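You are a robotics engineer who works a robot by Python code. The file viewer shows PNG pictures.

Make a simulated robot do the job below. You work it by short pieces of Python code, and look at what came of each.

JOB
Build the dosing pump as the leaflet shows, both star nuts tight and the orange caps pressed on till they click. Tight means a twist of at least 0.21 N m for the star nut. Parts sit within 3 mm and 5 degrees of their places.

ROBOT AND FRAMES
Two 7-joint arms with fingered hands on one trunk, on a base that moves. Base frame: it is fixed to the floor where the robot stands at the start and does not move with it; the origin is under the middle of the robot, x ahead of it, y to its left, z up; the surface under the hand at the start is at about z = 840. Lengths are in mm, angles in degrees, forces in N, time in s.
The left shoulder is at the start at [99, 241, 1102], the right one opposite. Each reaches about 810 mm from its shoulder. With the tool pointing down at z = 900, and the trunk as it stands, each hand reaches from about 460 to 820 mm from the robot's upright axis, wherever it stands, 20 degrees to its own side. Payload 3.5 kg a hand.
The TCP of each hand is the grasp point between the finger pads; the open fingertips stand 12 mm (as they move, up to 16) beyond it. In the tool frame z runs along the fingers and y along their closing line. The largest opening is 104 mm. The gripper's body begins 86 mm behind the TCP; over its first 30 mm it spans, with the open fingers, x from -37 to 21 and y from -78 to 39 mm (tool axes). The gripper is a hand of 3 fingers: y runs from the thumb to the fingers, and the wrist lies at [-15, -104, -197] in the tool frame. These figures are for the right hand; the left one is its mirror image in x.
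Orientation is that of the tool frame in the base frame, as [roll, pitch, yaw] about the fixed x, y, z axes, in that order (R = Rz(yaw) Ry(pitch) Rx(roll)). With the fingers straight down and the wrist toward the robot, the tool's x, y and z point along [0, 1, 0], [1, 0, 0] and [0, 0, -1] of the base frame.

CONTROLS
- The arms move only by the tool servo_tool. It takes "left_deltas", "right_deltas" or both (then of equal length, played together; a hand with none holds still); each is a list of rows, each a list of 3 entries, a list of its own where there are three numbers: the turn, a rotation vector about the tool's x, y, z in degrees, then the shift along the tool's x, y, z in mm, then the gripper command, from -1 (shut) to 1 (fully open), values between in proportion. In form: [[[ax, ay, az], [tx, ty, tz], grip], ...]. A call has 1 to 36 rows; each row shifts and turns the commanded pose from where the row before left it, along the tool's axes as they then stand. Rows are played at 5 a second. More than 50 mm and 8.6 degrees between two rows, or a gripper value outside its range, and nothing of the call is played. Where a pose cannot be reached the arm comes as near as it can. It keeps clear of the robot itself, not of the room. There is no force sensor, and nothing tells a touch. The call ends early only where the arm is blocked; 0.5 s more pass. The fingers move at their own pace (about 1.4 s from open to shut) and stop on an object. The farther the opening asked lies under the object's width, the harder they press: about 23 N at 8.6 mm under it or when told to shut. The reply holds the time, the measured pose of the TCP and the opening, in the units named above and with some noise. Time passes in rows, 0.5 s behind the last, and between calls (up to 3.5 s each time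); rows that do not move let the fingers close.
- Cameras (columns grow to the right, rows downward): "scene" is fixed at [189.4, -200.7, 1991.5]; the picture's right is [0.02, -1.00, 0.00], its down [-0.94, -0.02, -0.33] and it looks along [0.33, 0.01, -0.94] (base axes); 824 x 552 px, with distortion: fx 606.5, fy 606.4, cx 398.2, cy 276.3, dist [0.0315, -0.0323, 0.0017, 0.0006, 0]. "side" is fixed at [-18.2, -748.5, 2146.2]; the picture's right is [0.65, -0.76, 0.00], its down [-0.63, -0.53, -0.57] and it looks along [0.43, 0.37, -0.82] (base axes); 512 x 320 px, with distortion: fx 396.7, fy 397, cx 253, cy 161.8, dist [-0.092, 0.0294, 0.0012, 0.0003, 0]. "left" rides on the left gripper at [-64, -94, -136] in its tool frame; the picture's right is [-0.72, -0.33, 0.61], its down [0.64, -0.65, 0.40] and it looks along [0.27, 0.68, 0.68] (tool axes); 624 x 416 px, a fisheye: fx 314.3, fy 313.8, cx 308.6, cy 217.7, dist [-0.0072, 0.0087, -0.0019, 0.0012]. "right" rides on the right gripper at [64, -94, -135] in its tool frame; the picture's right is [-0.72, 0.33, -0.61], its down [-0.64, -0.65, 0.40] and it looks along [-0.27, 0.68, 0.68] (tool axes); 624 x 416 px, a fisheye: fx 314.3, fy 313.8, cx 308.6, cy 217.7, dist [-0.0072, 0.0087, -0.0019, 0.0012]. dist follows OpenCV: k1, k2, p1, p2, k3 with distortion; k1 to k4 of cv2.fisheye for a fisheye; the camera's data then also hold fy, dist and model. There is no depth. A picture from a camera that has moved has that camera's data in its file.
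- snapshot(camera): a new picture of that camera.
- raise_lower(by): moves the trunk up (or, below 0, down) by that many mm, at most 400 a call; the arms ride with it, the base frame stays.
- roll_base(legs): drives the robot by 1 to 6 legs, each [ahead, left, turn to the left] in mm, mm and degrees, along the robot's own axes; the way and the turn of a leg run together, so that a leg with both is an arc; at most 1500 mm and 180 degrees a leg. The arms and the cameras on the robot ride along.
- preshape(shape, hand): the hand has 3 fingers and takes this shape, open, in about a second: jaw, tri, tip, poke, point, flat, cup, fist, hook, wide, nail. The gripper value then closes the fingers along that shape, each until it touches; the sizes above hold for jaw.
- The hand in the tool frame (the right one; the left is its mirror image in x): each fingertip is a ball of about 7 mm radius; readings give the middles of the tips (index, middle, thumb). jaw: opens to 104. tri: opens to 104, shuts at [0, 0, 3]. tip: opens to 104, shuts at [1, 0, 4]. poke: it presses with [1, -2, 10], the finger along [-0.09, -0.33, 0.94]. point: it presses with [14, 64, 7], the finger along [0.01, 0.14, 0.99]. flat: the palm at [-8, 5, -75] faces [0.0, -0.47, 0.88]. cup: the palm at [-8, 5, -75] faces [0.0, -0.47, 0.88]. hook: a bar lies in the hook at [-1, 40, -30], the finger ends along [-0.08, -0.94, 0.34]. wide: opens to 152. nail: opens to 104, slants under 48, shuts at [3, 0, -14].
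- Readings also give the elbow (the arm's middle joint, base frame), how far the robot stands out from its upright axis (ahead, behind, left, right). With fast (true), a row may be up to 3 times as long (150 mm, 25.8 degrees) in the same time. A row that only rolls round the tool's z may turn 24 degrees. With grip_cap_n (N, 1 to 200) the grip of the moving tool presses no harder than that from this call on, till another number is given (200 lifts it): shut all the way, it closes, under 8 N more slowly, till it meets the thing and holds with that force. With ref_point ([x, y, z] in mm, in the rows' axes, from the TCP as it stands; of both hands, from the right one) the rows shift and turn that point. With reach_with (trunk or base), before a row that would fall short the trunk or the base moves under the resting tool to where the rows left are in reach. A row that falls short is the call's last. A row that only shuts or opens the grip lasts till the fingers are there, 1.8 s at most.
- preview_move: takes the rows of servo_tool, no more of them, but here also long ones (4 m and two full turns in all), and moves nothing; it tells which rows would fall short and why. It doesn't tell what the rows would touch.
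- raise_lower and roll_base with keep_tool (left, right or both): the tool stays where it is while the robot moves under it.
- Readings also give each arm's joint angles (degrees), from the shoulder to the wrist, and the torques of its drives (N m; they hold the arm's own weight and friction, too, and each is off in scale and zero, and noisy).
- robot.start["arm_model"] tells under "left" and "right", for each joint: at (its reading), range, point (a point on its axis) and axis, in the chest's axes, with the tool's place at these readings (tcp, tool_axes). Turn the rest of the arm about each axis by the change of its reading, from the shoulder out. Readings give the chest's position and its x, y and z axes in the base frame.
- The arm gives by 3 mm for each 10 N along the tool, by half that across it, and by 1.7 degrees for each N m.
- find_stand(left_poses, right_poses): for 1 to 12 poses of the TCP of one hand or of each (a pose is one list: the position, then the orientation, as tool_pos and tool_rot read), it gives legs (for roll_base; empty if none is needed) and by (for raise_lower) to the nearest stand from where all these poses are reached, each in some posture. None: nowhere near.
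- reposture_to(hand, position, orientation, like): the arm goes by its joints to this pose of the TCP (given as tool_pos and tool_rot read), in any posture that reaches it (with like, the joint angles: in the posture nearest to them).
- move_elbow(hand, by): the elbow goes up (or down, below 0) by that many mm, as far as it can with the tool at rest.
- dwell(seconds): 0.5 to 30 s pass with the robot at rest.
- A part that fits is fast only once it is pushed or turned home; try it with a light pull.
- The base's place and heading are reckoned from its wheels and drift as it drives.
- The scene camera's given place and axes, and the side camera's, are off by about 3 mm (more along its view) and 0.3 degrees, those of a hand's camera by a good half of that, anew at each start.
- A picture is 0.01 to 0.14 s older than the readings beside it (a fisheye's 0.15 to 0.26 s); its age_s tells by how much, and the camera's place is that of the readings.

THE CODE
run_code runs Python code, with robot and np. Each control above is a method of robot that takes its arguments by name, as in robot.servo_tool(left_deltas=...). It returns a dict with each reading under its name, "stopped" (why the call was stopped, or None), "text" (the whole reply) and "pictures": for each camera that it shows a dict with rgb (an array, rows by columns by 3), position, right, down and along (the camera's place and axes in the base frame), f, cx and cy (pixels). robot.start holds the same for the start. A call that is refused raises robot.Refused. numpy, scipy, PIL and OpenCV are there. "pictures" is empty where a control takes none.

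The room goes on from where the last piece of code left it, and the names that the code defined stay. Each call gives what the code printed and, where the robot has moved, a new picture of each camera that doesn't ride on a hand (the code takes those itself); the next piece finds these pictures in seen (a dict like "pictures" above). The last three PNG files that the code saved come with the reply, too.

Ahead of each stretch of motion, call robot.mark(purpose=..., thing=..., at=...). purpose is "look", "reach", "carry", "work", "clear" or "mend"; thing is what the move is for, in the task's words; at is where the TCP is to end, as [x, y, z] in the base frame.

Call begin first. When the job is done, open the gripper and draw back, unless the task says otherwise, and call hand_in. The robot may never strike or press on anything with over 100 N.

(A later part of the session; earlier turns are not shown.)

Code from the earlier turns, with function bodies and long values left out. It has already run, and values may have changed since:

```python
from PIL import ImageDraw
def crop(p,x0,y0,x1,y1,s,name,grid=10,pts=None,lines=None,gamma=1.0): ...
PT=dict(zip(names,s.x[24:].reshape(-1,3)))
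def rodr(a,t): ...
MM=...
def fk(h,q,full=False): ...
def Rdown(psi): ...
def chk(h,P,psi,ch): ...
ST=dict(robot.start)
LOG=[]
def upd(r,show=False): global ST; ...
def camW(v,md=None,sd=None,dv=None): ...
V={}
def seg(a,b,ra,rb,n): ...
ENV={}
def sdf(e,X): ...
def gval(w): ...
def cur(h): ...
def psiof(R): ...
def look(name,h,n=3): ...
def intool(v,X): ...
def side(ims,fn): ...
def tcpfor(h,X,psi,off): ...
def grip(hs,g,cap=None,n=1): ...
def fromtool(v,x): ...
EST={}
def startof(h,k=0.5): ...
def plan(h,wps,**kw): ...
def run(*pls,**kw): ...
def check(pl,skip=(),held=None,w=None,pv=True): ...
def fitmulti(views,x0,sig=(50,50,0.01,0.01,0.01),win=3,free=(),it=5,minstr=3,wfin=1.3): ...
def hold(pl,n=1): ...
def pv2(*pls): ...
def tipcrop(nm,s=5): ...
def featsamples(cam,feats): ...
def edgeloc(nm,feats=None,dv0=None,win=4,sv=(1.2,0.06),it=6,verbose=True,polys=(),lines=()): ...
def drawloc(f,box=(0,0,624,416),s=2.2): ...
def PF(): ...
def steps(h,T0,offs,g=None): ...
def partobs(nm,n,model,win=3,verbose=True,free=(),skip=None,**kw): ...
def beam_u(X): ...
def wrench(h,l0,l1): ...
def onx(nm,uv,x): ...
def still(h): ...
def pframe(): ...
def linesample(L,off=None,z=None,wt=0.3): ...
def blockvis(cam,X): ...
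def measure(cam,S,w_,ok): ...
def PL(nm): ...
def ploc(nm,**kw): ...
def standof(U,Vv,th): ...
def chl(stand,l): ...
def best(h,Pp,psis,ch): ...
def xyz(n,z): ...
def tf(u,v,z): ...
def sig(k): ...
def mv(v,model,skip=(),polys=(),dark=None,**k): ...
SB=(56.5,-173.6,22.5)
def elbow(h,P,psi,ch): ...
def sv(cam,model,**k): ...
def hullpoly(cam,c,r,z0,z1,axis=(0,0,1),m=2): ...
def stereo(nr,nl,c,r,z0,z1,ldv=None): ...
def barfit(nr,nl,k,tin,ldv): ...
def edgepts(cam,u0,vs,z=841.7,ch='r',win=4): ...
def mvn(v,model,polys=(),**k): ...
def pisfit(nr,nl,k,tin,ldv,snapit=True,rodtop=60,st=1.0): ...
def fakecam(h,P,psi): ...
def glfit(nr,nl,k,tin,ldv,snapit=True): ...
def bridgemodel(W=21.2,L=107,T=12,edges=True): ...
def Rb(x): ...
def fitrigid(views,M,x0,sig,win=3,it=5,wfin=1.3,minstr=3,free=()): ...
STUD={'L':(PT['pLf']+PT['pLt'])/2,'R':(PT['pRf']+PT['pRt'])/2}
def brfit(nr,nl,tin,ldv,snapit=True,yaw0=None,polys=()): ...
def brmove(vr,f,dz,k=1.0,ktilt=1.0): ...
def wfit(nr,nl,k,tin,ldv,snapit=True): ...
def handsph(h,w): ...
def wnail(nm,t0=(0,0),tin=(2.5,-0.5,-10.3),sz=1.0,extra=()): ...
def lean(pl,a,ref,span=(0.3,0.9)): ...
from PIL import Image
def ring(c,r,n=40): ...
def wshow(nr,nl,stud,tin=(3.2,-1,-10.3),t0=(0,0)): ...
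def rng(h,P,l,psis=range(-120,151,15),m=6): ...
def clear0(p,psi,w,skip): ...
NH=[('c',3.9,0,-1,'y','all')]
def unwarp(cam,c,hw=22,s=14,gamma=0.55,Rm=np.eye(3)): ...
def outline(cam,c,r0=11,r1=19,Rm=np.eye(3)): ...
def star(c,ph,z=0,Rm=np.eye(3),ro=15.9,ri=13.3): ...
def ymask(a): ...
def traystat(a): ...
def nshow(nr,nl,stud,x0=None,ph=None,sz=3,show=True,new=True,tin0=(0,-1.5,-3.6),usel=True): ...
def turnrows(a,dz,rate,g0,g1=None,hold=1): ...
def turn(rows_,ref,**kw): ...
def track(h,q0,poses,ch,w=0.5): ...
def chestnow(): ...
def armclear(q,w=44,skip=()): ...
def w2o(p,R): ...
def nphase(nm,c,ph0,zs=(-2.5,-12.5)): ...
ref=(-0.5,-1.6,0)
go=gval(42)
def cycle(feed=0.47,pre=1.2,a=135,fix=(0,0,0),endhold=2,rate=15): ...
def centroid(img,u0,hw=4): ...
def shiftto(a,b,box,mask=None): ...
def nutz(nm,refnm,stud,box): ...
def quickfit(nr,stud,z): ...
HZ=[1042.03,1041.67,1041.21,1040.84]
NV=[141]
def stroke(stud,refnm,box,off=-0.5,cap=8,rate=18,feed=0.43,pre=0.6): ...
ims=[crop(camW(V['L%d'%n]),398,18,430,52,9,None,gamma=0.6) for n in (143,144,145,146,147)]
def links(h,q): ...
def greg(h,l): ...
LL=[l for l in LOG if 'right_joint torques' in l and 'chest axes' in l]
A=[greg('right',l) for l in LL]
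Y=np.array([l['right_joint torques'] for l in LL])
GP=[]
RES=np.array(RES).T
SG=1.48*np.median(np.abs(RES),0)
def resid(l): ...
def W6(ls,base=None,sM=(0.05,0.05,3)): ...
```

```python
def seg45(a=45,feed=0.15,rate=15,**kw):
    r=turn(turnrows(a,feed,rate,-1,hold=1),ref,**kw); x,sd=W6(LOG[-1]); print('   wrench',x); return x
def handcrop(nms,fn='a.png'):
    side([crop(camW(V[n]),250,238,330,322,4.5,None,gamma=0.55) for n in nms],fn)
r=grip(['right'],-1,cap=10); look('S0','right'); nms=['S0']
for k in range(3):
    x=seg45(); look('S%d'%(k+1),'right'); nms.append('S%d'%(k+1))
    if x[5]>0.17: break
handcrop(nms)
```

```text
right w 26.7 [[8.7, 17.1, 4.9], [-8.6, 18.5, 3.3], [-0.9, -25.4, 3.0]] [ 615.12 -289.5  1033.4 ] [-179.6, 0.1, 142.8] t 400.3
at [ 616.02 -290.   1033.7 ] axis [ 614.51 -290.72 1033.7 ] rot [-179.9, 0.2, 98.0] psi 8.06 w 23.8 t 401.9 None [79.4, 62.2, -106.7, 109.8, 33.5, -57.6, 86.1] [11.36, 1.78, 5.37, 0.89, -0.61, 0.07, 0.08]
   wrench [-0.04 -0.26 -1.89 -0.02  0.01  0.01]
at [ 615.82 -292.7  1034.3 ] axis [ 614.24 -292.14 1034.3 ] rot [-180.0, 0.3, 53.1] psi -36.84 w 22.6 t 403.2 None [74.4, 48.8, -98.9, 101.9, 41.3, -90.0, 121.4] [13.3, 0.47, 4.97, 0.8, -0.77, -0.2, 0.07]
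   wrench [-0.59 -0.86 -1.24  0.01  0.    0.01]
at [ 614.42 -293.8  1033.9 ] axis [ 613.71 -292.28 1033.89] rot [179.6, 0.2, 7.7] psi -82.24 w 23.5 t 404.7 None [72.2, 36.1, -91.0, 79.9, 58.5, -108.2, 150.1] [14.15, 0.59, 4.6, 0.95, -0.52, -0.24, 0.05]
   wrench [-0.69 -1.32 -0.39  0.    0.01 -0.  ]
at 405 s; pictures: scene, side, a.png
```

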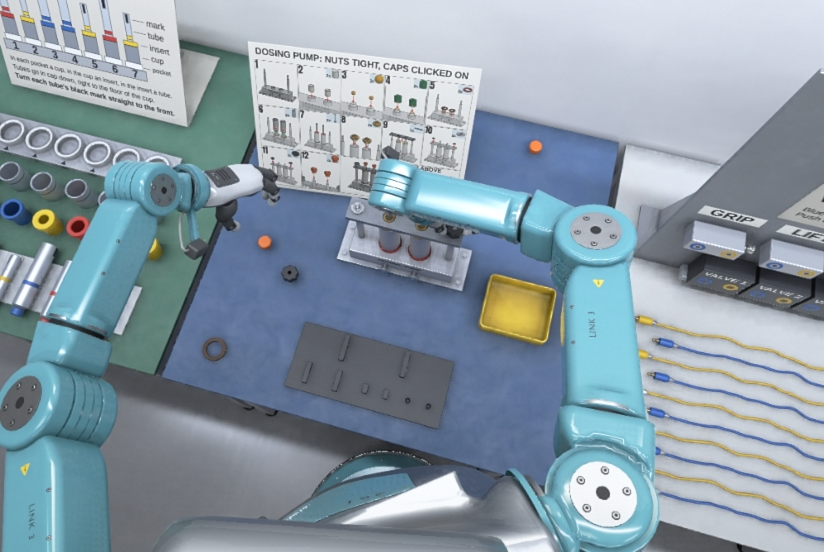

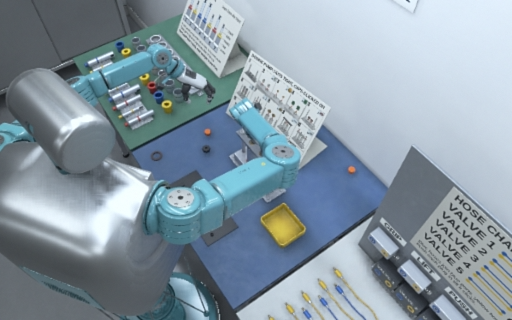

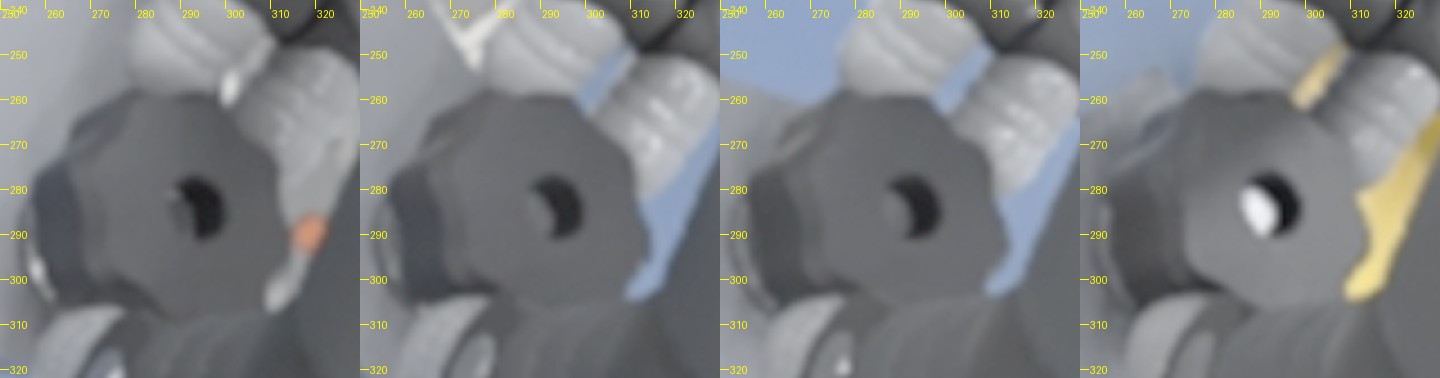

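```python
def back(a,dz=0,fix=(0,0,0),hold=2):
    b=turnrows(-a,dz,20,go,hold=hold); n=len(b)-hold; m=min(3,n)
    for k in range(n-m,n):
        for j in range(3): b[k][1][j]+=float(fix[j])/m
    return turn([[[0,0,0],[0,0,0],go]]+b,ref)
def height(stud,refnm,box):
    n=NV[-1]+1; NV.append(n); look('R%d'%n,'right'); look('L%d'%n,'left'); ploc('R%d'%n)
    z,lat,sh=nutz('L%d'%n,refnm,stud,box); HZ.append(round(float(z),2)); ti=intool(V['R%d'%n],np.r_[STUD[stud][:2],z-0.5])
    print('height',HZ[-1],'step',round(HZ[-2]-HZ[-1],2),'tool',ti); return ti
tight=False
for it in range(2):
    r=back(135,fix=(0,0,0.3)); ti=height('R','L137',(412,50,440,90))
    r=grip(['right'],-1,cap=10); look('S0','right'); nms=['S0']
    for k in range(2):
        x=seg45(67.5,0.25,17); look('S%d'%(k+1),'right'); nms.append('S%d'%(k+1))
        if x[5]>0.15: tight=True; break
    handcrop(nms,'ab'[it]+'.png')
    if tight: break
```

```text
at [ 615.02 -290.6  1033.5 ] axis [ 614.46 -292.18 1033.51] rot [-179.7, -0.1, 142.9] psi 52.96 w 41.9 t 408.0 None [91.1, 64.7, -121.8, 98.3, 76.8, -21.8, 11.3] [10.87, -0.58, 4.85, 0.05, 0.07, 0.25, 0.05]
R148 dv [-0.5  -0.35 -1.72  0.    0.   -0.12] sd [0.22 0.16 0.44] rms 0.2 [12, 8, 24, 3, 37, 59, 66, 7, 56, 4, 27]
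height 1037.86 step 0.22 tool [-0.4  -1.82 -4.74]
right w 23.4 [[8.8, 16.3, 5.3], [-9.4, 15.3, 4.3], [-0.6, -25.6, 3.2]] [ 616.12 -289.3  1033.3 ] [-179.7, -0.1, 142.9] t 409.3
at [ 616.12 -292.   1032.9 ] axis [ 614.45 -292.08 1032.9 ] rot [179.7, 0.4, 75.3] psi -14.64 w 22.6 t 411.0 None [74.9, 55.8, -101.1, 108.0, 34.2, -76.5, 105.1] [11.17, -0.22, 4.47, 1.55, -0.14, 0.12, 0.03]
   wrench [ 1.59 -1.57  0.36  0.01 -0.01  0.04]
at [ 615.42 -294.1  1032.8 ] axis [ 614.7  -292.59 1032.79] rot [179.7, 0.2, 8.2] psi -81.74 w 21.5 t 412.5 None [70.1, 36.1, -87.7, 80.1, 55.9, -109.4, 148.8] [13.15, 0.23, 4.22, 1.17, 0.04, -0.24, 0.14]
   wrench [ 1.08 -1.88  0.95 -0.    0.    0.24]
at 413 s; pictures: scene, side, a.png
```

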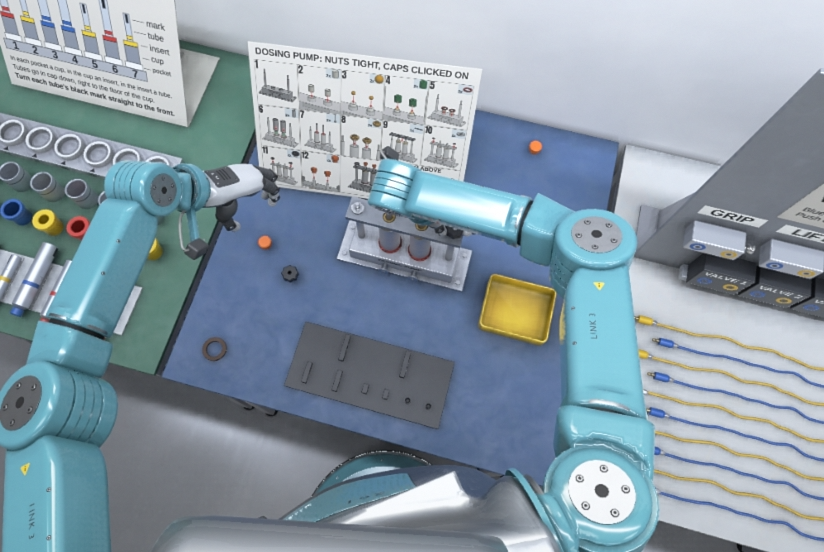

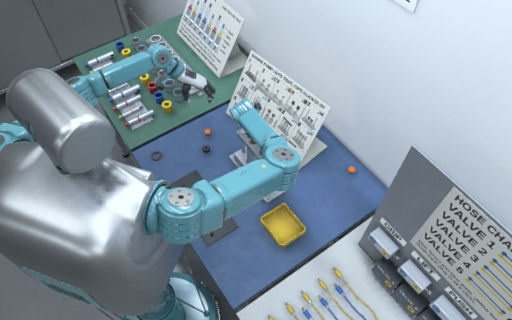

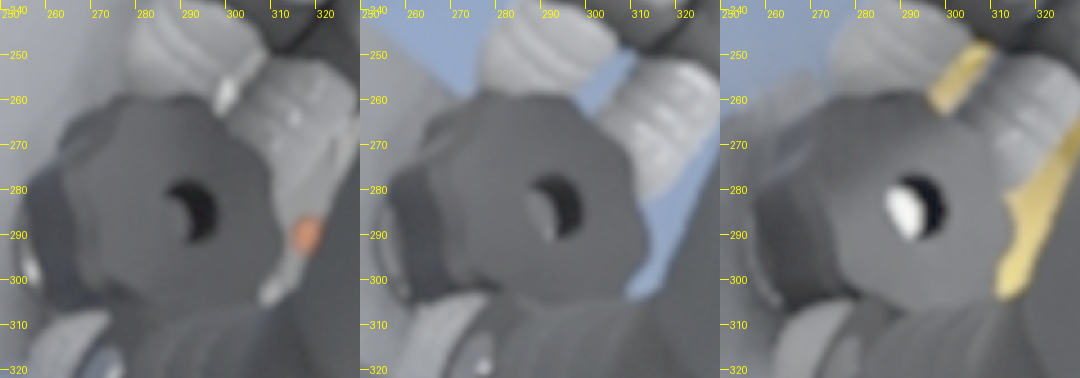

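```python
def lobes(nm,stud,z,fn='a.png',s=14):
    v=V[nm]; cam=camW(v)
    f=fitmulti([mvn(v,[('c',3.9,0,-1,'y','far')],minstr=2)],np.r_[fromtool(v,(-0.3,-2,-4))[:2],z,0,0],sig=(6,6,0.01,0.01,0.01),win=4); c=f['x'][:3]
    im=unwarp(cam,c-[0,0,2.0],hw=22,s=s,gamma=0.5); d=ImageDraw.Draw(im)
    for a in range(0,360,15):
        ca,sa=np.cos(np.radians(a)),np.sin(np.radians(a))
        d.line([((22+18*ca)*s,(22-18*sa)*s),((22+20*ca)*s,(22-20*sa)*s)],fill=(255,0,0)); d.text(((22+21*ca)*s-8,(22-21*sa)*s-5),str(a),fill=(255,255,0))
    if fn: im.save(fn)
    return im
side([lobes('S1','R',1037.2,None),lobes('S2','R',1037.0,None)],'a.png')
```

```text
at 413 s; pictures: a.png
```

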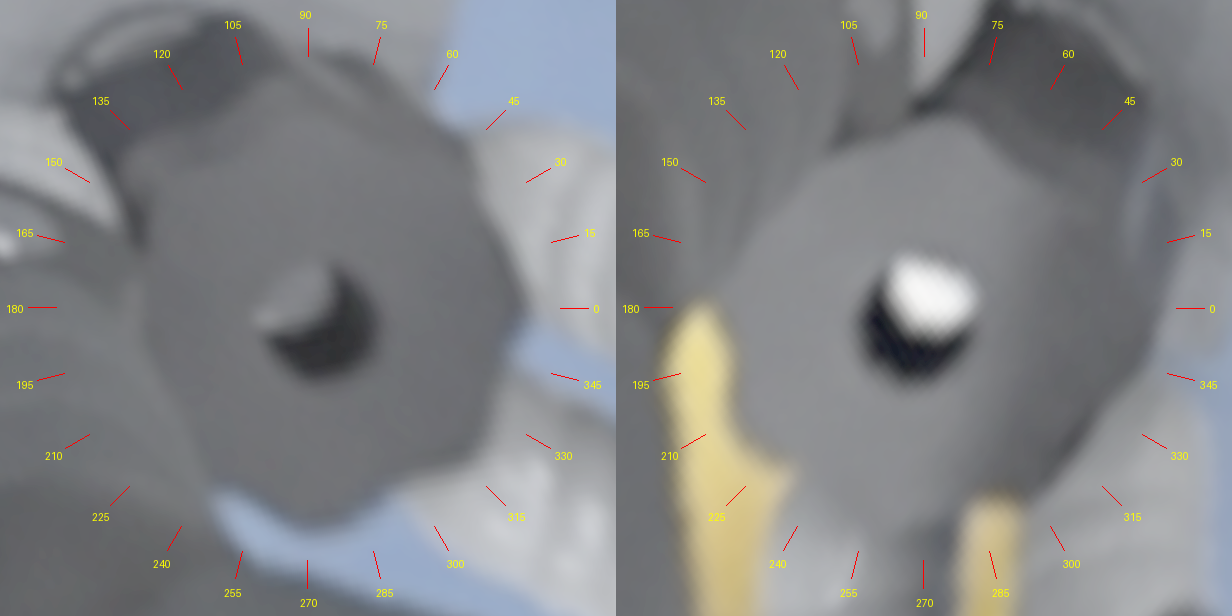

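```python
lh=LOG[-1]
r=back(72,fix=(0,0,0)); b0=[LOG[-1]]; print('free',W6(LOG[-1]))
ti=height('R','L137',(412,50,440,90))
r=grip(['right'],-1,cap=18); print('gripped',W6(LOG[-1])); look('S0','right'); nms=['S0']; psi0=psiof(cur('right')[1])
for k in range(4):
    r=turn([[[0,0,4],[0,0,0],-1.0]]*2+[[[0,0,0],[0,0,0],-1.0]],ref); x,sd=W6(LOG[-1]); print('   wrench',x,'yaw lag',psiof(cur('right')[1])-(psi0-8*(k+1)))
    look('S%d'%(k+1),'right'); nms.append('S%d'%(k+1))
    if x[5]>0.36: break
side([lobes(n,'R',1037.0,None,s=7) for n in nms],'a.png')
```

```text
at [ 616.02 -291.3  1030.8 ] axis [ 614.36 -291.52 1030.81] rot [-180.0, 0.7, 80.3] psi -9.64 w 42.6 t 415.1 None [74.6, 57.0, -101.2, 108.2, 33.4, -72.8, 100.8] [10.54, 1.38, 4.54, 0.89, -0.52, -0.26, 0.08]
free (array([0.22, 0.13, 0.23, 0.01, 0.03, 0.07]), array([0.41, 0.33, 0.61, 0.05, 0.05, 0.06]))
R149 dv [-0.07 -0.15  0.92  0.12 -0.01 -0.24] sd [0.17 0.17 0.38] rms 0.25 [22, 24, 24, 22, 48, 54, 66, 0, 56, 20, 27]
height 1037.16 step 0.7 tool [-0.94 -1.87 -4.27]
right w 28.5 [[9.2, 17.0, 4.3], [-9.2, 19.9, 4.2], [-0.2, -25.7, 2.3]] [ 616.22 -291.6  1030.9 ] [-180.0, 0.6, 79.8] t 416.4
gripped (array([-0.09,  0.01,  2.08,  0.01, -0.01,  0.01]), array([0.41, 0.33, 0.61, 0.05, 0.05, 0.06]))
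at [ 615.92 -291.8  1032.7 ] axis [ 614.25 -291.79 1032.71] rot [-179.9, 0.5, 72.2] psi -17.74 w 22.7 t 417.5 None [73.7, 54.7, -99.6, 106.9, 34.8, -78.8, 106.9] [12.19, 3.01, 4.85, 0.5, -0.73, -0.5, 0.01]
   wrench [-0.27  1.35 -1.58 -0.02 -0.   -0.  ] yaw lag 0.39912734556415685
at [ 615.72 -291.9  1032.6 ] axis [ 614.06 -291.66 1032.6 ] rot [179.9, 0.6, 64.4] psi -25.54 w 22.9 t 418.8 None [72.8, 52.1, -98.0, 105.1, 36.5, -84.4, 112.6] [12.99, 2.26, 5.04, 0.73, -0.8, -0.36, 0.18]
   wrench [-0.52  0.01 -1.84 -0.02  0.01  0.14] yaw lag 0.6010471794748078
at [ 614.72 -292.8  1032.3 ] axis [ 613.11 -292.33 1032.3 ] rot [179.7, 0.7, 56.3] psi -33.64 w 22.6 t 419.6 None [72.0, 49.7, -96.2, 102.9, 38.8, -89.7, 118.1] [14.13, 1.24, 6.22, 0.63, -1.1, -0.47, 0.41]
   wrench [-1.12 -0.88 -4.11  0.01  0.02  0.37] yaw lag 0.5036651337395455
at 420 s; pictures: scene, side, a.png
```

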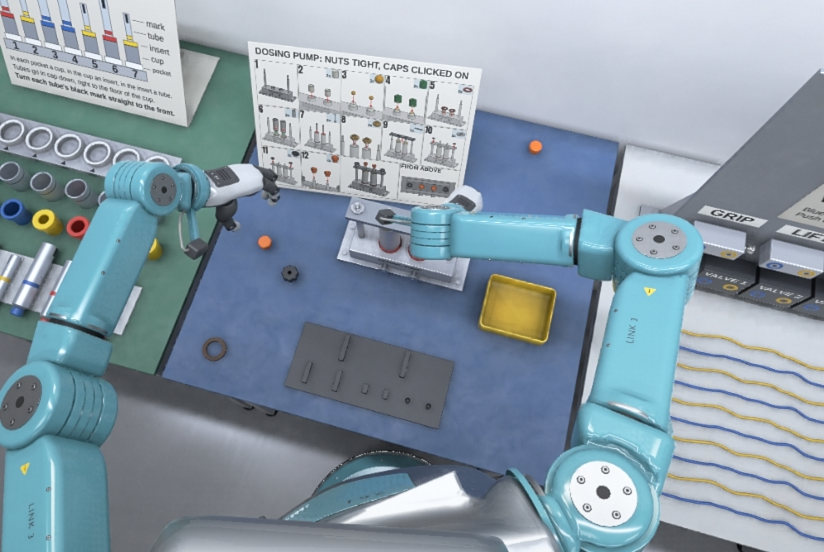

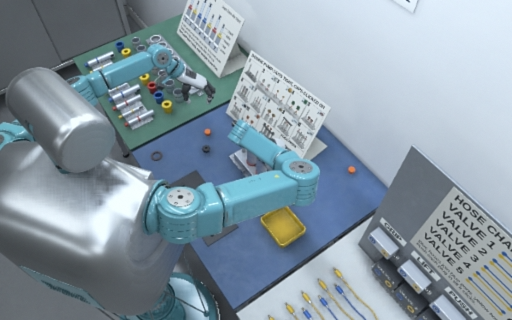

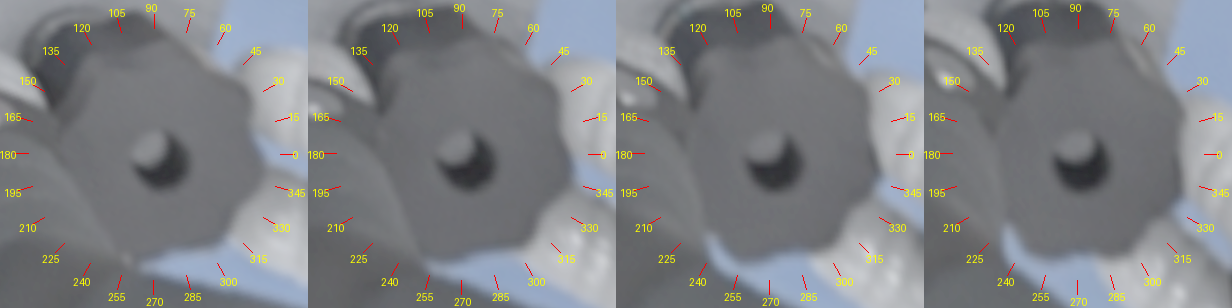

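```python
held_=[LOG[-1]]
for k in range(2):
    upd(robot.dwell(seconds=0.5)); held_.append(LOG[-1]); print(W6(LOG[-1])[0],ST['right_tool_rot'])
print('held',W6(held_))
```

```text
[-1.51 -1.08 -4.26 -0.02  0.01  0.26] [179.7, 0.7, 56.3]
[-1.29 -1.61 -4.82 -0.01  0.01  0.31] [179.8, 0.6, 56.4]
held (array([-1.24, -1.12, -4.4 , -0.02,  0.03,  0.3 ]), array([0.24, 0.25, 0.33, 0.05, 0.04, 0.04]))
at 421 s; pictures: scene, side
```

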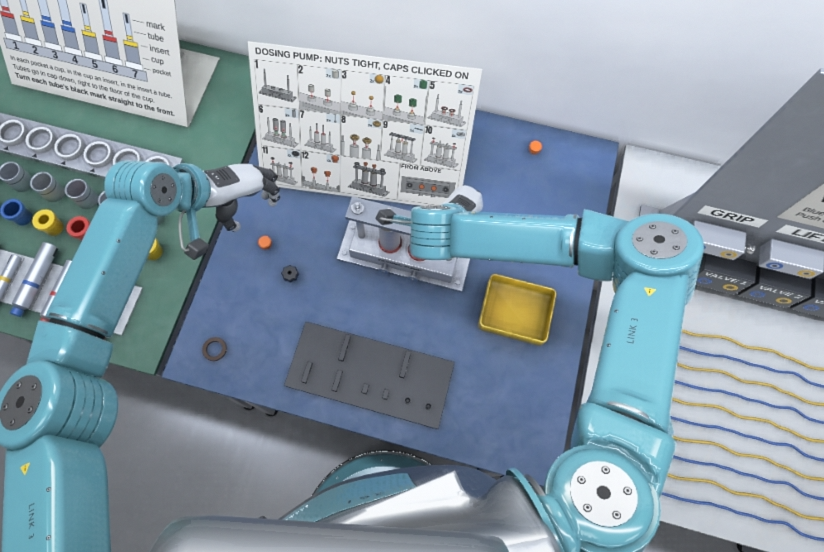

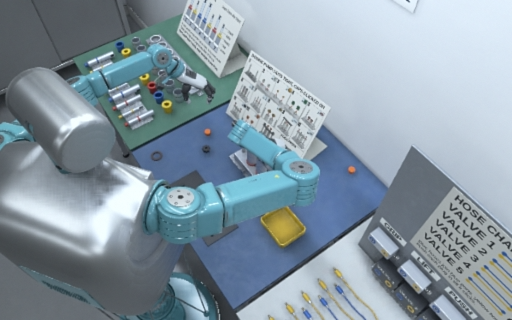

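```python
r=turn([[[0,0,2.5],[0,0,0.3],-1.0]]*2+[[[0,0,0],[0,0,0],-1.0]],ref); held_=[LOG[-1]]; print(W6(LOG[-1])[0])
upd(robot.dwell(seconds=0.5)); held_.append(LOG[-1]); print(W6(LOG[-1])[0],ST['right_tool_rot'])
look('S4','right')
print('held',W6(held_))
side([lobes(n,'R',1037.0,None,s=10) for n in ('S0','S3','S4')],'a.png')
```

```text
at [ 614.62 -293.1  1032.2 ] axis [ 613.06 -292.5  1032.2 ] rot [179.7, 0.6, 51.6] psi -38.34 w 22.7 t 421.3 None [73.4, 48.2, -97.3, 101.3, 41.2, -92.0, 122.1] [14.63, 0.5, 6.72, 0.19, -1.38, -0.13, 0.65]
[-3.42 -2.57 -2.89  0.01  0.02  0.55]
[-3.27 -2.53 -3.29  0.01  0.03  0.4 ] [179.7, 0.6, 51.4]
held (array([-3.3 , -2.58, -3.04,  0.02,  0.04,  0.48]), array([0.28, 0.27, 0.39, 0.05, 0.04, 0.05]))
at 422 s; pictures: scene, side, a.png
```

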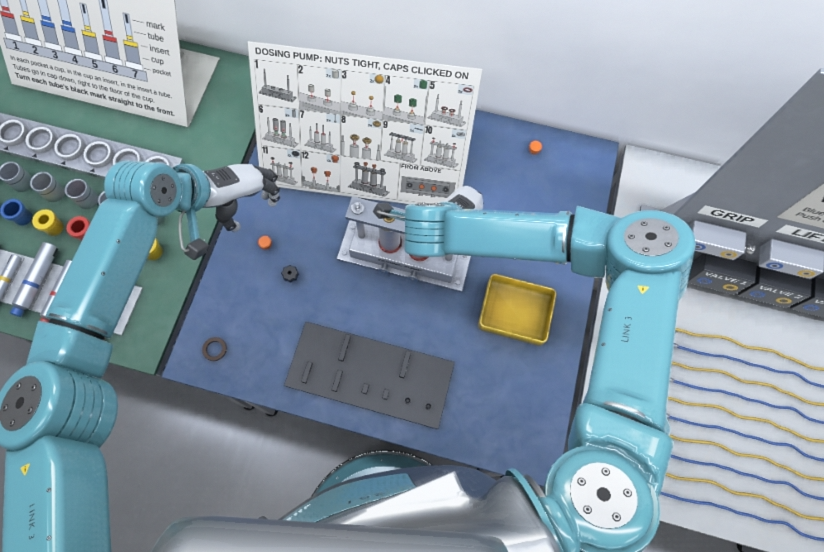

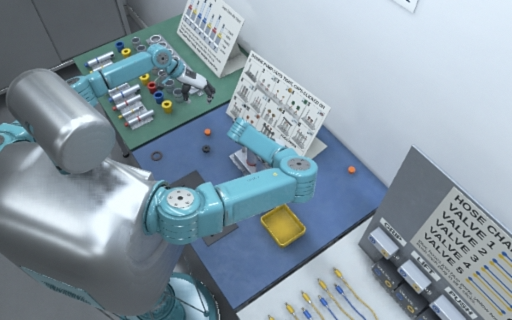

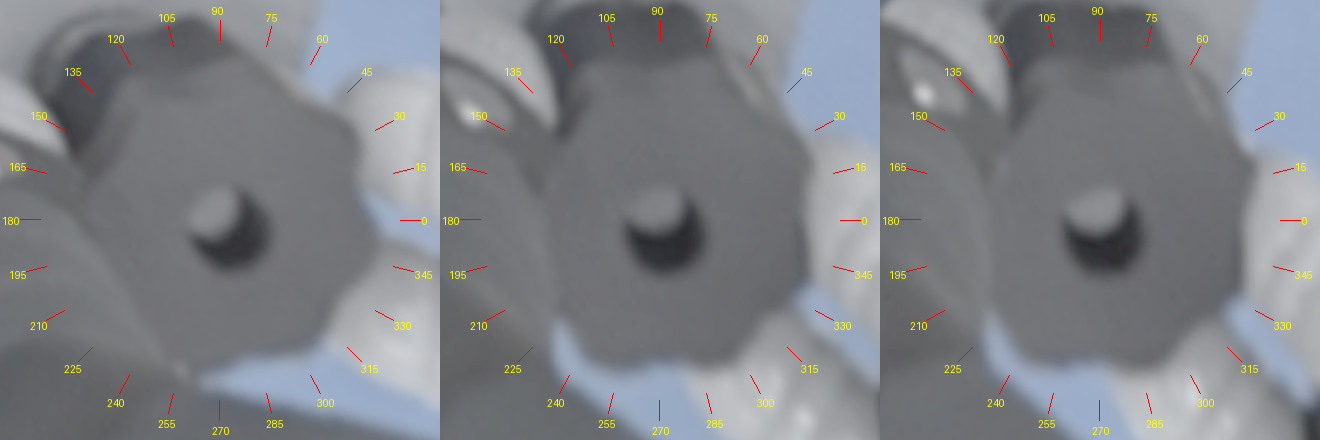

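```python
robot.mark(purpose='clear',thing='right star nut',at=[float(STUD['R'][0]),float(STUD['R'][1]),1070.0])
r=grip(['right'],gval(46)); print('free',W6(LOG[-1]),'diff',W6(held_,[LOG[-1]]))
ti=height('R','L137',(412,50,440,90)); n=NV[-1]
side([crop(camW(V['L%d'%k]),396,16,432,54,14,None,gamma=0.6) for k in (137,147,n)],'a.png')
v=V['R126']; cam=camW(v)
f=fitmulti([mvn(v,NH),mvn(V['L126'],NH)],np.r_[PT['nutL'][:2],862.5,0,0],sig=(6,6,3,0.01,0.01),win=4); print(f['x'],f['rms'])
cL=f['x'][:3]
def dial(im,s):
    d=ImageDraw.Draw(im)
    for a in range(0,360,15):
        ca,sa=np.cos(np.radians(a)),np.sin(np.radians(a))
        d.line([((22+18*ca)*s,(22-18*sa)*s),((22+20*ca)*s,(22-20*sa)*s)],fill=(255,0,0)); d.text(((22+21*ca)*s-8,(22-21*sa)*s-5),str(a),fill=(255,255,0))
    return im
side([dial(unwarp(camW(V[k]),cL-[0,0,2],s=12),12) for k in ('R126','L126')],'b.png')
```

```text
right w 46.2 [[9.0, 29.1, 4.0], [-9.8, 31.2, 3.6], [-0.1, -30.5, 2.7]] [ 616.02 -291.6  1032.6 ] [179.8, 0.4, 51.0] t 423.8
free (array([-0.73, -0.03,  1.57,  0.02,  0.  ,  0.07]), array([0.37, 0.32, 0.54, 0.05, 0.05, 0.06])) diff (array([-2.63, -2.53, -4.66, -0.01,  0.01,  0.41]), array([0.43, 0.36, 0.65, 0.05, 0.05, 0.07]))
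R150 dv [ 0.24 -1.19  0.38  0.01 -0.01 -0.14] sd [0.17 0.22 0.4 ] rms 0.2 [19, 14, 20, 13, 0, 22, 63, 0, 47, 0, 18]
height 1037.32 step -0.16 tool [-1.37 -1.89 -3.4 ]
[588.17  20.05 860.43  -0.     0.  ] 0.15
at 424 s; pictures: scene, side, a.png, b.png
```

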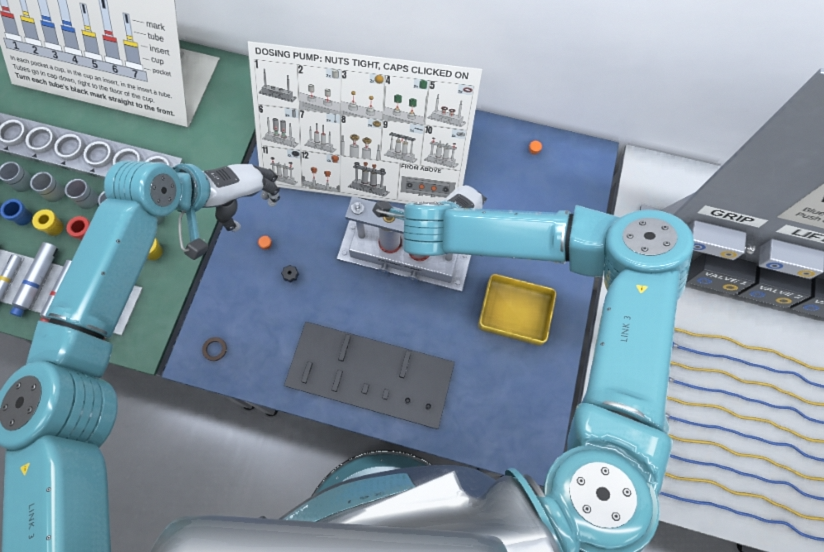

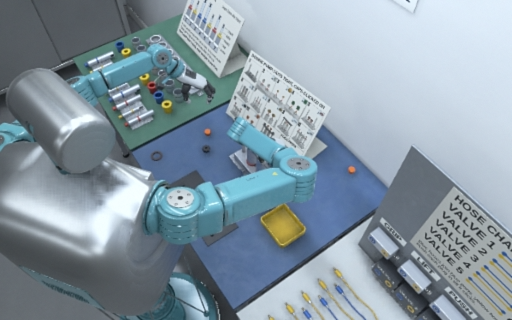

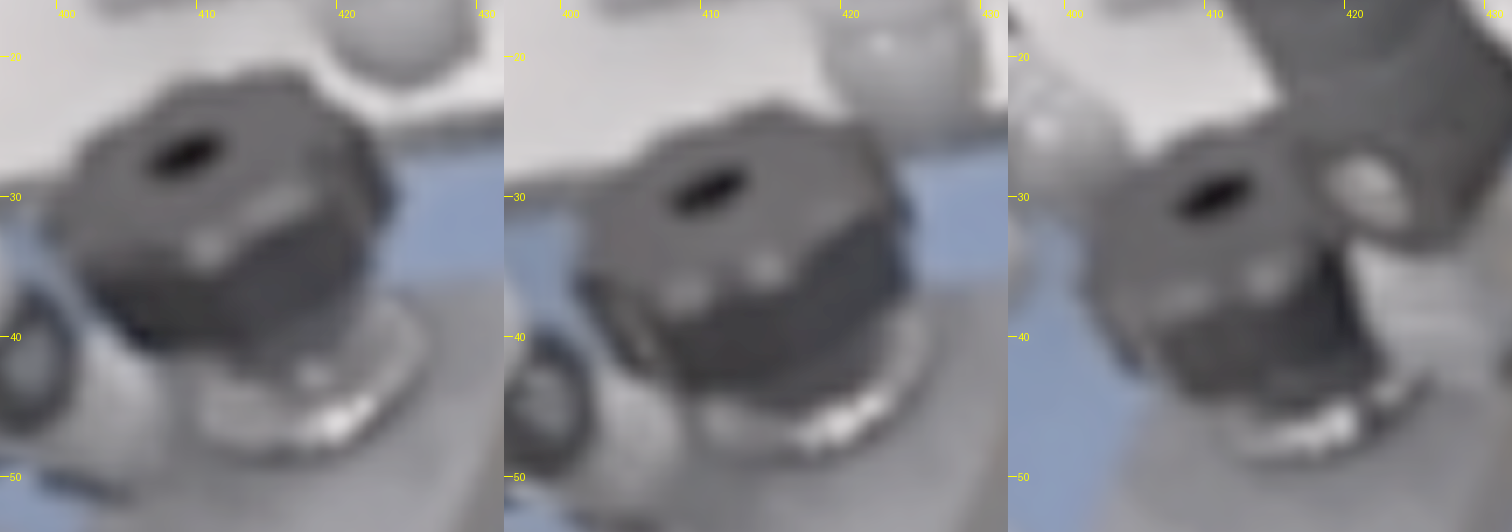

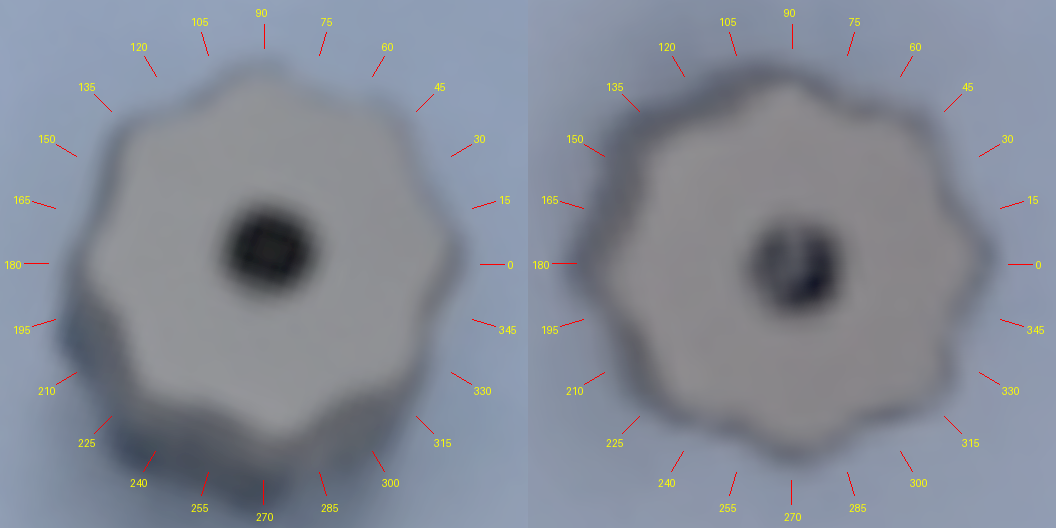

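```python
ENV['nutRon']=('c',np.array(STUD['R'][:2]),16,1014,1037)
print([chk('left',(490,130,1075),-50,chl(SB,l)) for l in (290,170,45)])
print([chk('right',(588.5,20.5,z),47,chl(SB,l)) for z,l in ((1150,290),(1030,170),(905,45),(858,45))])
print(' '*22+' '.join('%3d'%p for p in range(-120,151,15)))
for nm,P in (('capL',np.r_[PT['capL'][:2],858]),('capR',np.r_[PT['capR'][:2],858]),('rodL',np.r_[PT['barL'][:2],1060]),('rodR',np.r_[PT['barR'][:2],1060])):
    for l in (0,45,90):
        print('%5s %6s l=%4d   '%('right',nm,l),rng('right',P,l))
p,R=startof('right'); xy=tcpfor('right',PT['nutL'],47,(0,-1.5))
plr=plan('right',[(p[0],p[1],1062,-39),(p[0]-8,p[1]+30,1095,-30),(596,-100,1140,20),(xy[0],xy[1],1150,47)])
pll=plan('left',[(490,130,1075,-50)],vmax=25)
check(plr,w=46,skip=('nutRon','pRst')); check(pll)
def handhand(pa,pb,wa=46,wb=53):
    out=[]
    for i in range(max(len(pa['poses']),len(pb['poses']))):
        (p1,R1),(p2,R2)=pa['poses'][min(i,len(pa['poses'])-1)],pb['poses'][min(i,len(pb['poses'])-1)]
        A=handsph(pa['h'],wa); B=handsph(pb['h'],wb); X=A[:,:3]@R1.T+p1; Y=B[:,:3]@R2.T+p2
        out.append(round(float((np.linalg.norm(X[:,None]-Y[None],axis=2)-A[:,3][:,None]-B[:,3][None]).min())))
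    return out
print(handhand(plr,pll))
stay=dict(h='left',poses=[pll['poses'][-1]])
print(handhand(dict(h='right',poses=[(np.r_[xy,z],Rdown(47)) for z in range(1150,850,-30)]),stay))
print(handhand(dict(h='right',poses=[(np.r_[STUD['L'][:2],1033],Rdown(a)) for a in range(-60,130,20)]),stay))
print(pv2(plr,pll))
```

```text
[(49, 6), (39, 6), (32, 6)]
[(38, 2), (41, 2), (37, 6), (40, 6)]
                      -120 -105 -90 -75 -60 -45 -30 -15   0  15  30  45  60  75  90 105 120 135 150
right   capL l=   0      .   .   .   .   .   .   6  15  22  27  31  33  35  34  31  25   .   .   .
right   capL l=  45      .   .   .   .   .   .   .  11  19  24  28  31  32  31  27   .   .   .   .
right   capL l=  90      .   .   .   .   .   .   .   2  14  21  25  28  28  26  13   .   .   .   .
right   capR l=   0      .   .   .   .  15  38  44  46  42  29   .   .   .   .   .   .   .   .   .
right   capR l=  45      .   .   .   .   .  15  31  33  27   .   .   .   .   .   .   .   .   .   .
right   capR l=  90      .   .   .   .   .   .   .   .   .   .   .   .   .   .   .   .   .   .   .
right   rodL l=   0      .   0   4   8  12  15  18  20  23  24  26  28  30  30  27  24  20  14   7
right   rodL l=  45      .   2   7  11  15  18  20  23  24  25  28  31  33  32  30  26  22  16   9
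right   rodL l=  90      1   5   9  13  16  20  22  23  23  26  30  34  36  35  32  28  23  18  11
right   rodR l=   0      0   2   5   8  10  12  15  17  20  22  25  27  29  28  26  22  18  13   7
right   rodR l=  45      1   6   8  11  13  16  18  20  21  22  24  28  32  31  28  24  20  16  11
right   rodR l=  90      0   8  11  13  16  18  20  21  22  22  24  28  34  35  31  27  22  18  13
right 18 rows; clearance [(11.1, 'bridge', 0.0, 10), (29.0, 'pRs', 0.0, 20), (34.2, 'glR', 0.0, 20), (37.1, 'rodR', 0.3, 21)] every row is in reach
left 8 rows; clearance [(141.1, 'bridge', 0.0, 0), (146.5, 'pLst', 0.0, 0), (161.9, 'pLs', 0.0, 0), (218.0, 'brown', 8.0, 20)] every row is in reach
[155, 171, 183, 186, 189, 195, 197, 195, 189, 183, 176, 169, 147, 122, 100, 85, 76, 73]
[73, 66, 67, 62, 59, 59, 66, 74, 82, 92]
[114, 110, 107, 128, 162, 203, 206, 195, 187, 178]
['every row is in reach']
True
at 424 s; pictures: scene, side
```

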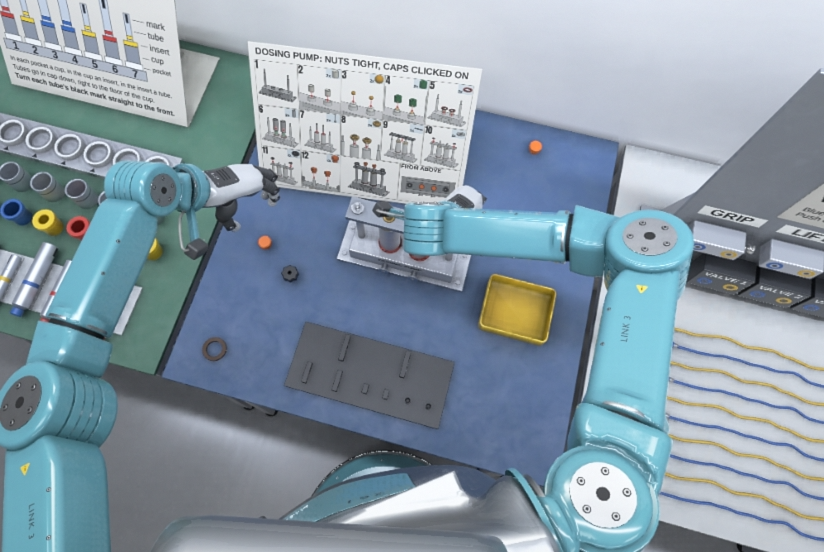

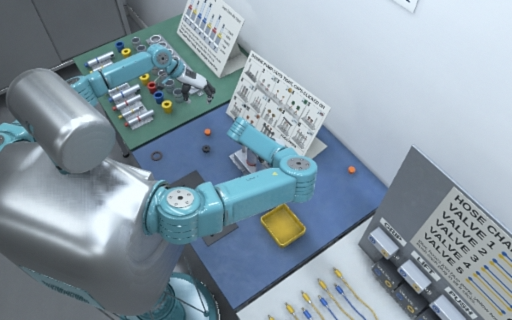

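```python
print([chk('right',(588.5,20.5,1075),47,chl(SB,l)) for l in (290,170,30)],[chk('left',(490,130,1075),-50,chl(SB,l)) for l in (30,)])
plr=plan('right',[(p[0],p[1],1060,-39),(p[0]-14,p[1]+28,1084,-30),(575,-120,1088,15),(xy[0],xy[1],1075,47)])
c1,ok=check(plr,w=46,skip=('nutRon','pRst')); print(handhand(plr,pll))
if c1>8 and pv2(plr,pll):
    robot.mark(purpose='reach',thing='left star nut',at=[float(xy[0]),float(xy[1]),858.0])
    r=run(plr,pll)
    r=upd(robot.raise_lower(by=-260,keep_tool='both')); EST.clear()
    print(r['stopped'],r['text'][:400])
    for h in ('left','right'): print(cur(h)[0],ST[h+'_tool_rot'],ST[h+'_joint angles'],ST[h+'_elbow'])
    print(ST['chest position'],ST['time'])
```

```text
[(37, 2), (38, 6), (31, 6)] [(32, 6)]
right 18 rows; clearance [(11.1, 'bridge', 0.0, 10), (29.0, 'pRs', 0.0, 20), (30.3, 'rodR', 5.3, 0), (34.2, 'glR', 0.0, 20)] every row is in reach
[155, 170, 182, 186, 188, 191, 192, 188, 180, 172, 163, 153, 134, 108, 87, 74, 67, 65]
['every row is in reach']
right at [ 589.41   19.98 1074.6 ] err [ 0.15 -0.88 -0.4 ] rot [179.8, -0.1, 136.9] w 46.2 t 427.8
left at [ 489.5   129.17 1075.4 ] err [-0.5  -0.83  0.4 ] rot [-180.0, 0.0, 39.8] w 53.2 t 427.8
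None time: 432.2
left_tool_pos: [490.8, 129.1, 1076.9]
left_tool_rot: [-180.0, -0.1, 39.9]
left_width: 53.2
left_shape: jaw
left_fingertips: [[-5.7, 33.3, 4.2], [10.3, 33.8, 3.3], [-0.3, -34.9, 3.3]]
left_joint angles: [97.5, 36.4, -57.8, 94.2, 98.9, -84.4, -14.0]
left_joint torques: [13.62, 0.05, 3.65, 0.19, 0.39, 0.8, 0.1]
left_elbow: [220.1, 330.2, 1132.0]
right_tool_pos: [590.3, 18.7, 1075.1]
right
[ 490.09  129.68 1076.9 ] [-180.0, -0.1, 39.9] [97.5, 36.4, -57.8, 94.2, 98.9, -84.4, -14.0] [220.1, 330.2, 1132.0]
[ 589.71   19.38 1075.1 ] [179.6, -0.1, 136.7] [115.4, 23.7, -83.1, 93.1, 76.8, -76.1, 48.1] [521.9, -343.0, 1208.4]
[117.2, -145.3, 1136.2] 432.2
at 432 s; pictures: scene, side
```

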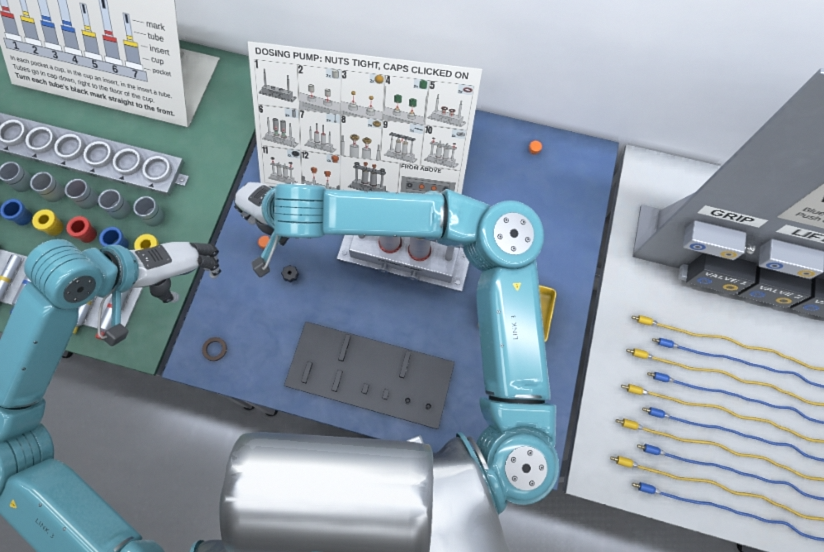

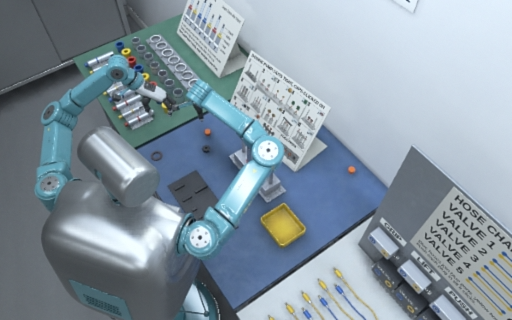

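```python
def armpath(pl,w=46,skip=(),ws=(0,0.4)):
    for wv in ws:
        o=track('right',ST['right_joint angles'],pl['poses'],chestnow(),w=wv); best=[]
        for q,e,m in o:
            c,Rc=chestnow(); p_,R_,ps,axs=fk('right',q,True); ps=ps@Rc.T+c
            S=np.vstack([seg(ps[3],ps[5],62,48,8),seg(ps[1],ps[3],62,62,5)])
            best.append(min((round(float((sdf(e_,S[:,:3])-S[:,3]).min())),n) for n,e_ in ENV.items() if n not in skip))
        print('  w',wv,'arm clearance',min(best),'last q',np.round(o[-1][0]),'maxerr',round(max(x[1] for x in o),1),'min margin',int(min(x[2].min() for x in o)),'q2 max',int(max(x[0][1] for x in o)))
v=look('R151','right'); 
f=fitmulti([mvn(v,NH)],np.r_[PT['nutL'][:2],862.5,0,0],sig=(8,8,0.01,0.01,0.01),win=5); print(f['x'],f['rms'],f['n'])
xy=tcpfor('right',PT['nutL'],47,(0,-1.5))
pl=hold(plan('right',[(xy[0],xy[1],882,47)],slow=(15,10)),2)
check(pl,w=46); armpath(pl)
vl=look('L151','left')
Image.fromarray(camW(v)['rgb']).resize((1248,832),Image.BICUBIC).save('a.png')
Image.fromarray(camW(vl)['rgb']).resize((1248,832),Image.BICUBIC).save('b.png')
```

```text
[587.52  20.01 862.5    0.     0.  ] 0.05 [48]
right 11 rows; clearance [(12.8, 'nutL', 9.0, 20), (28.5, 'table', 9.0, 0), (29.8, 'capL', 9.0, 12), (91.8, 'bridge', 4.7, 34)] every row is in reach
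  w 0 arm clearance (38, 'nutRon') last q [ 97.  25. -95.  98.  54. -62.  59.] maxerr 0.0 min margin 39 q2 max 25
  w 0.4 arm clearance (32, 'nutRon') last q [ 94.  25. -91.  98.  53. -64.  57.] maxerr 0.0 min margin 42 q2 max 25
at 432 s; pictures: scene, side, a.png, b.png
```

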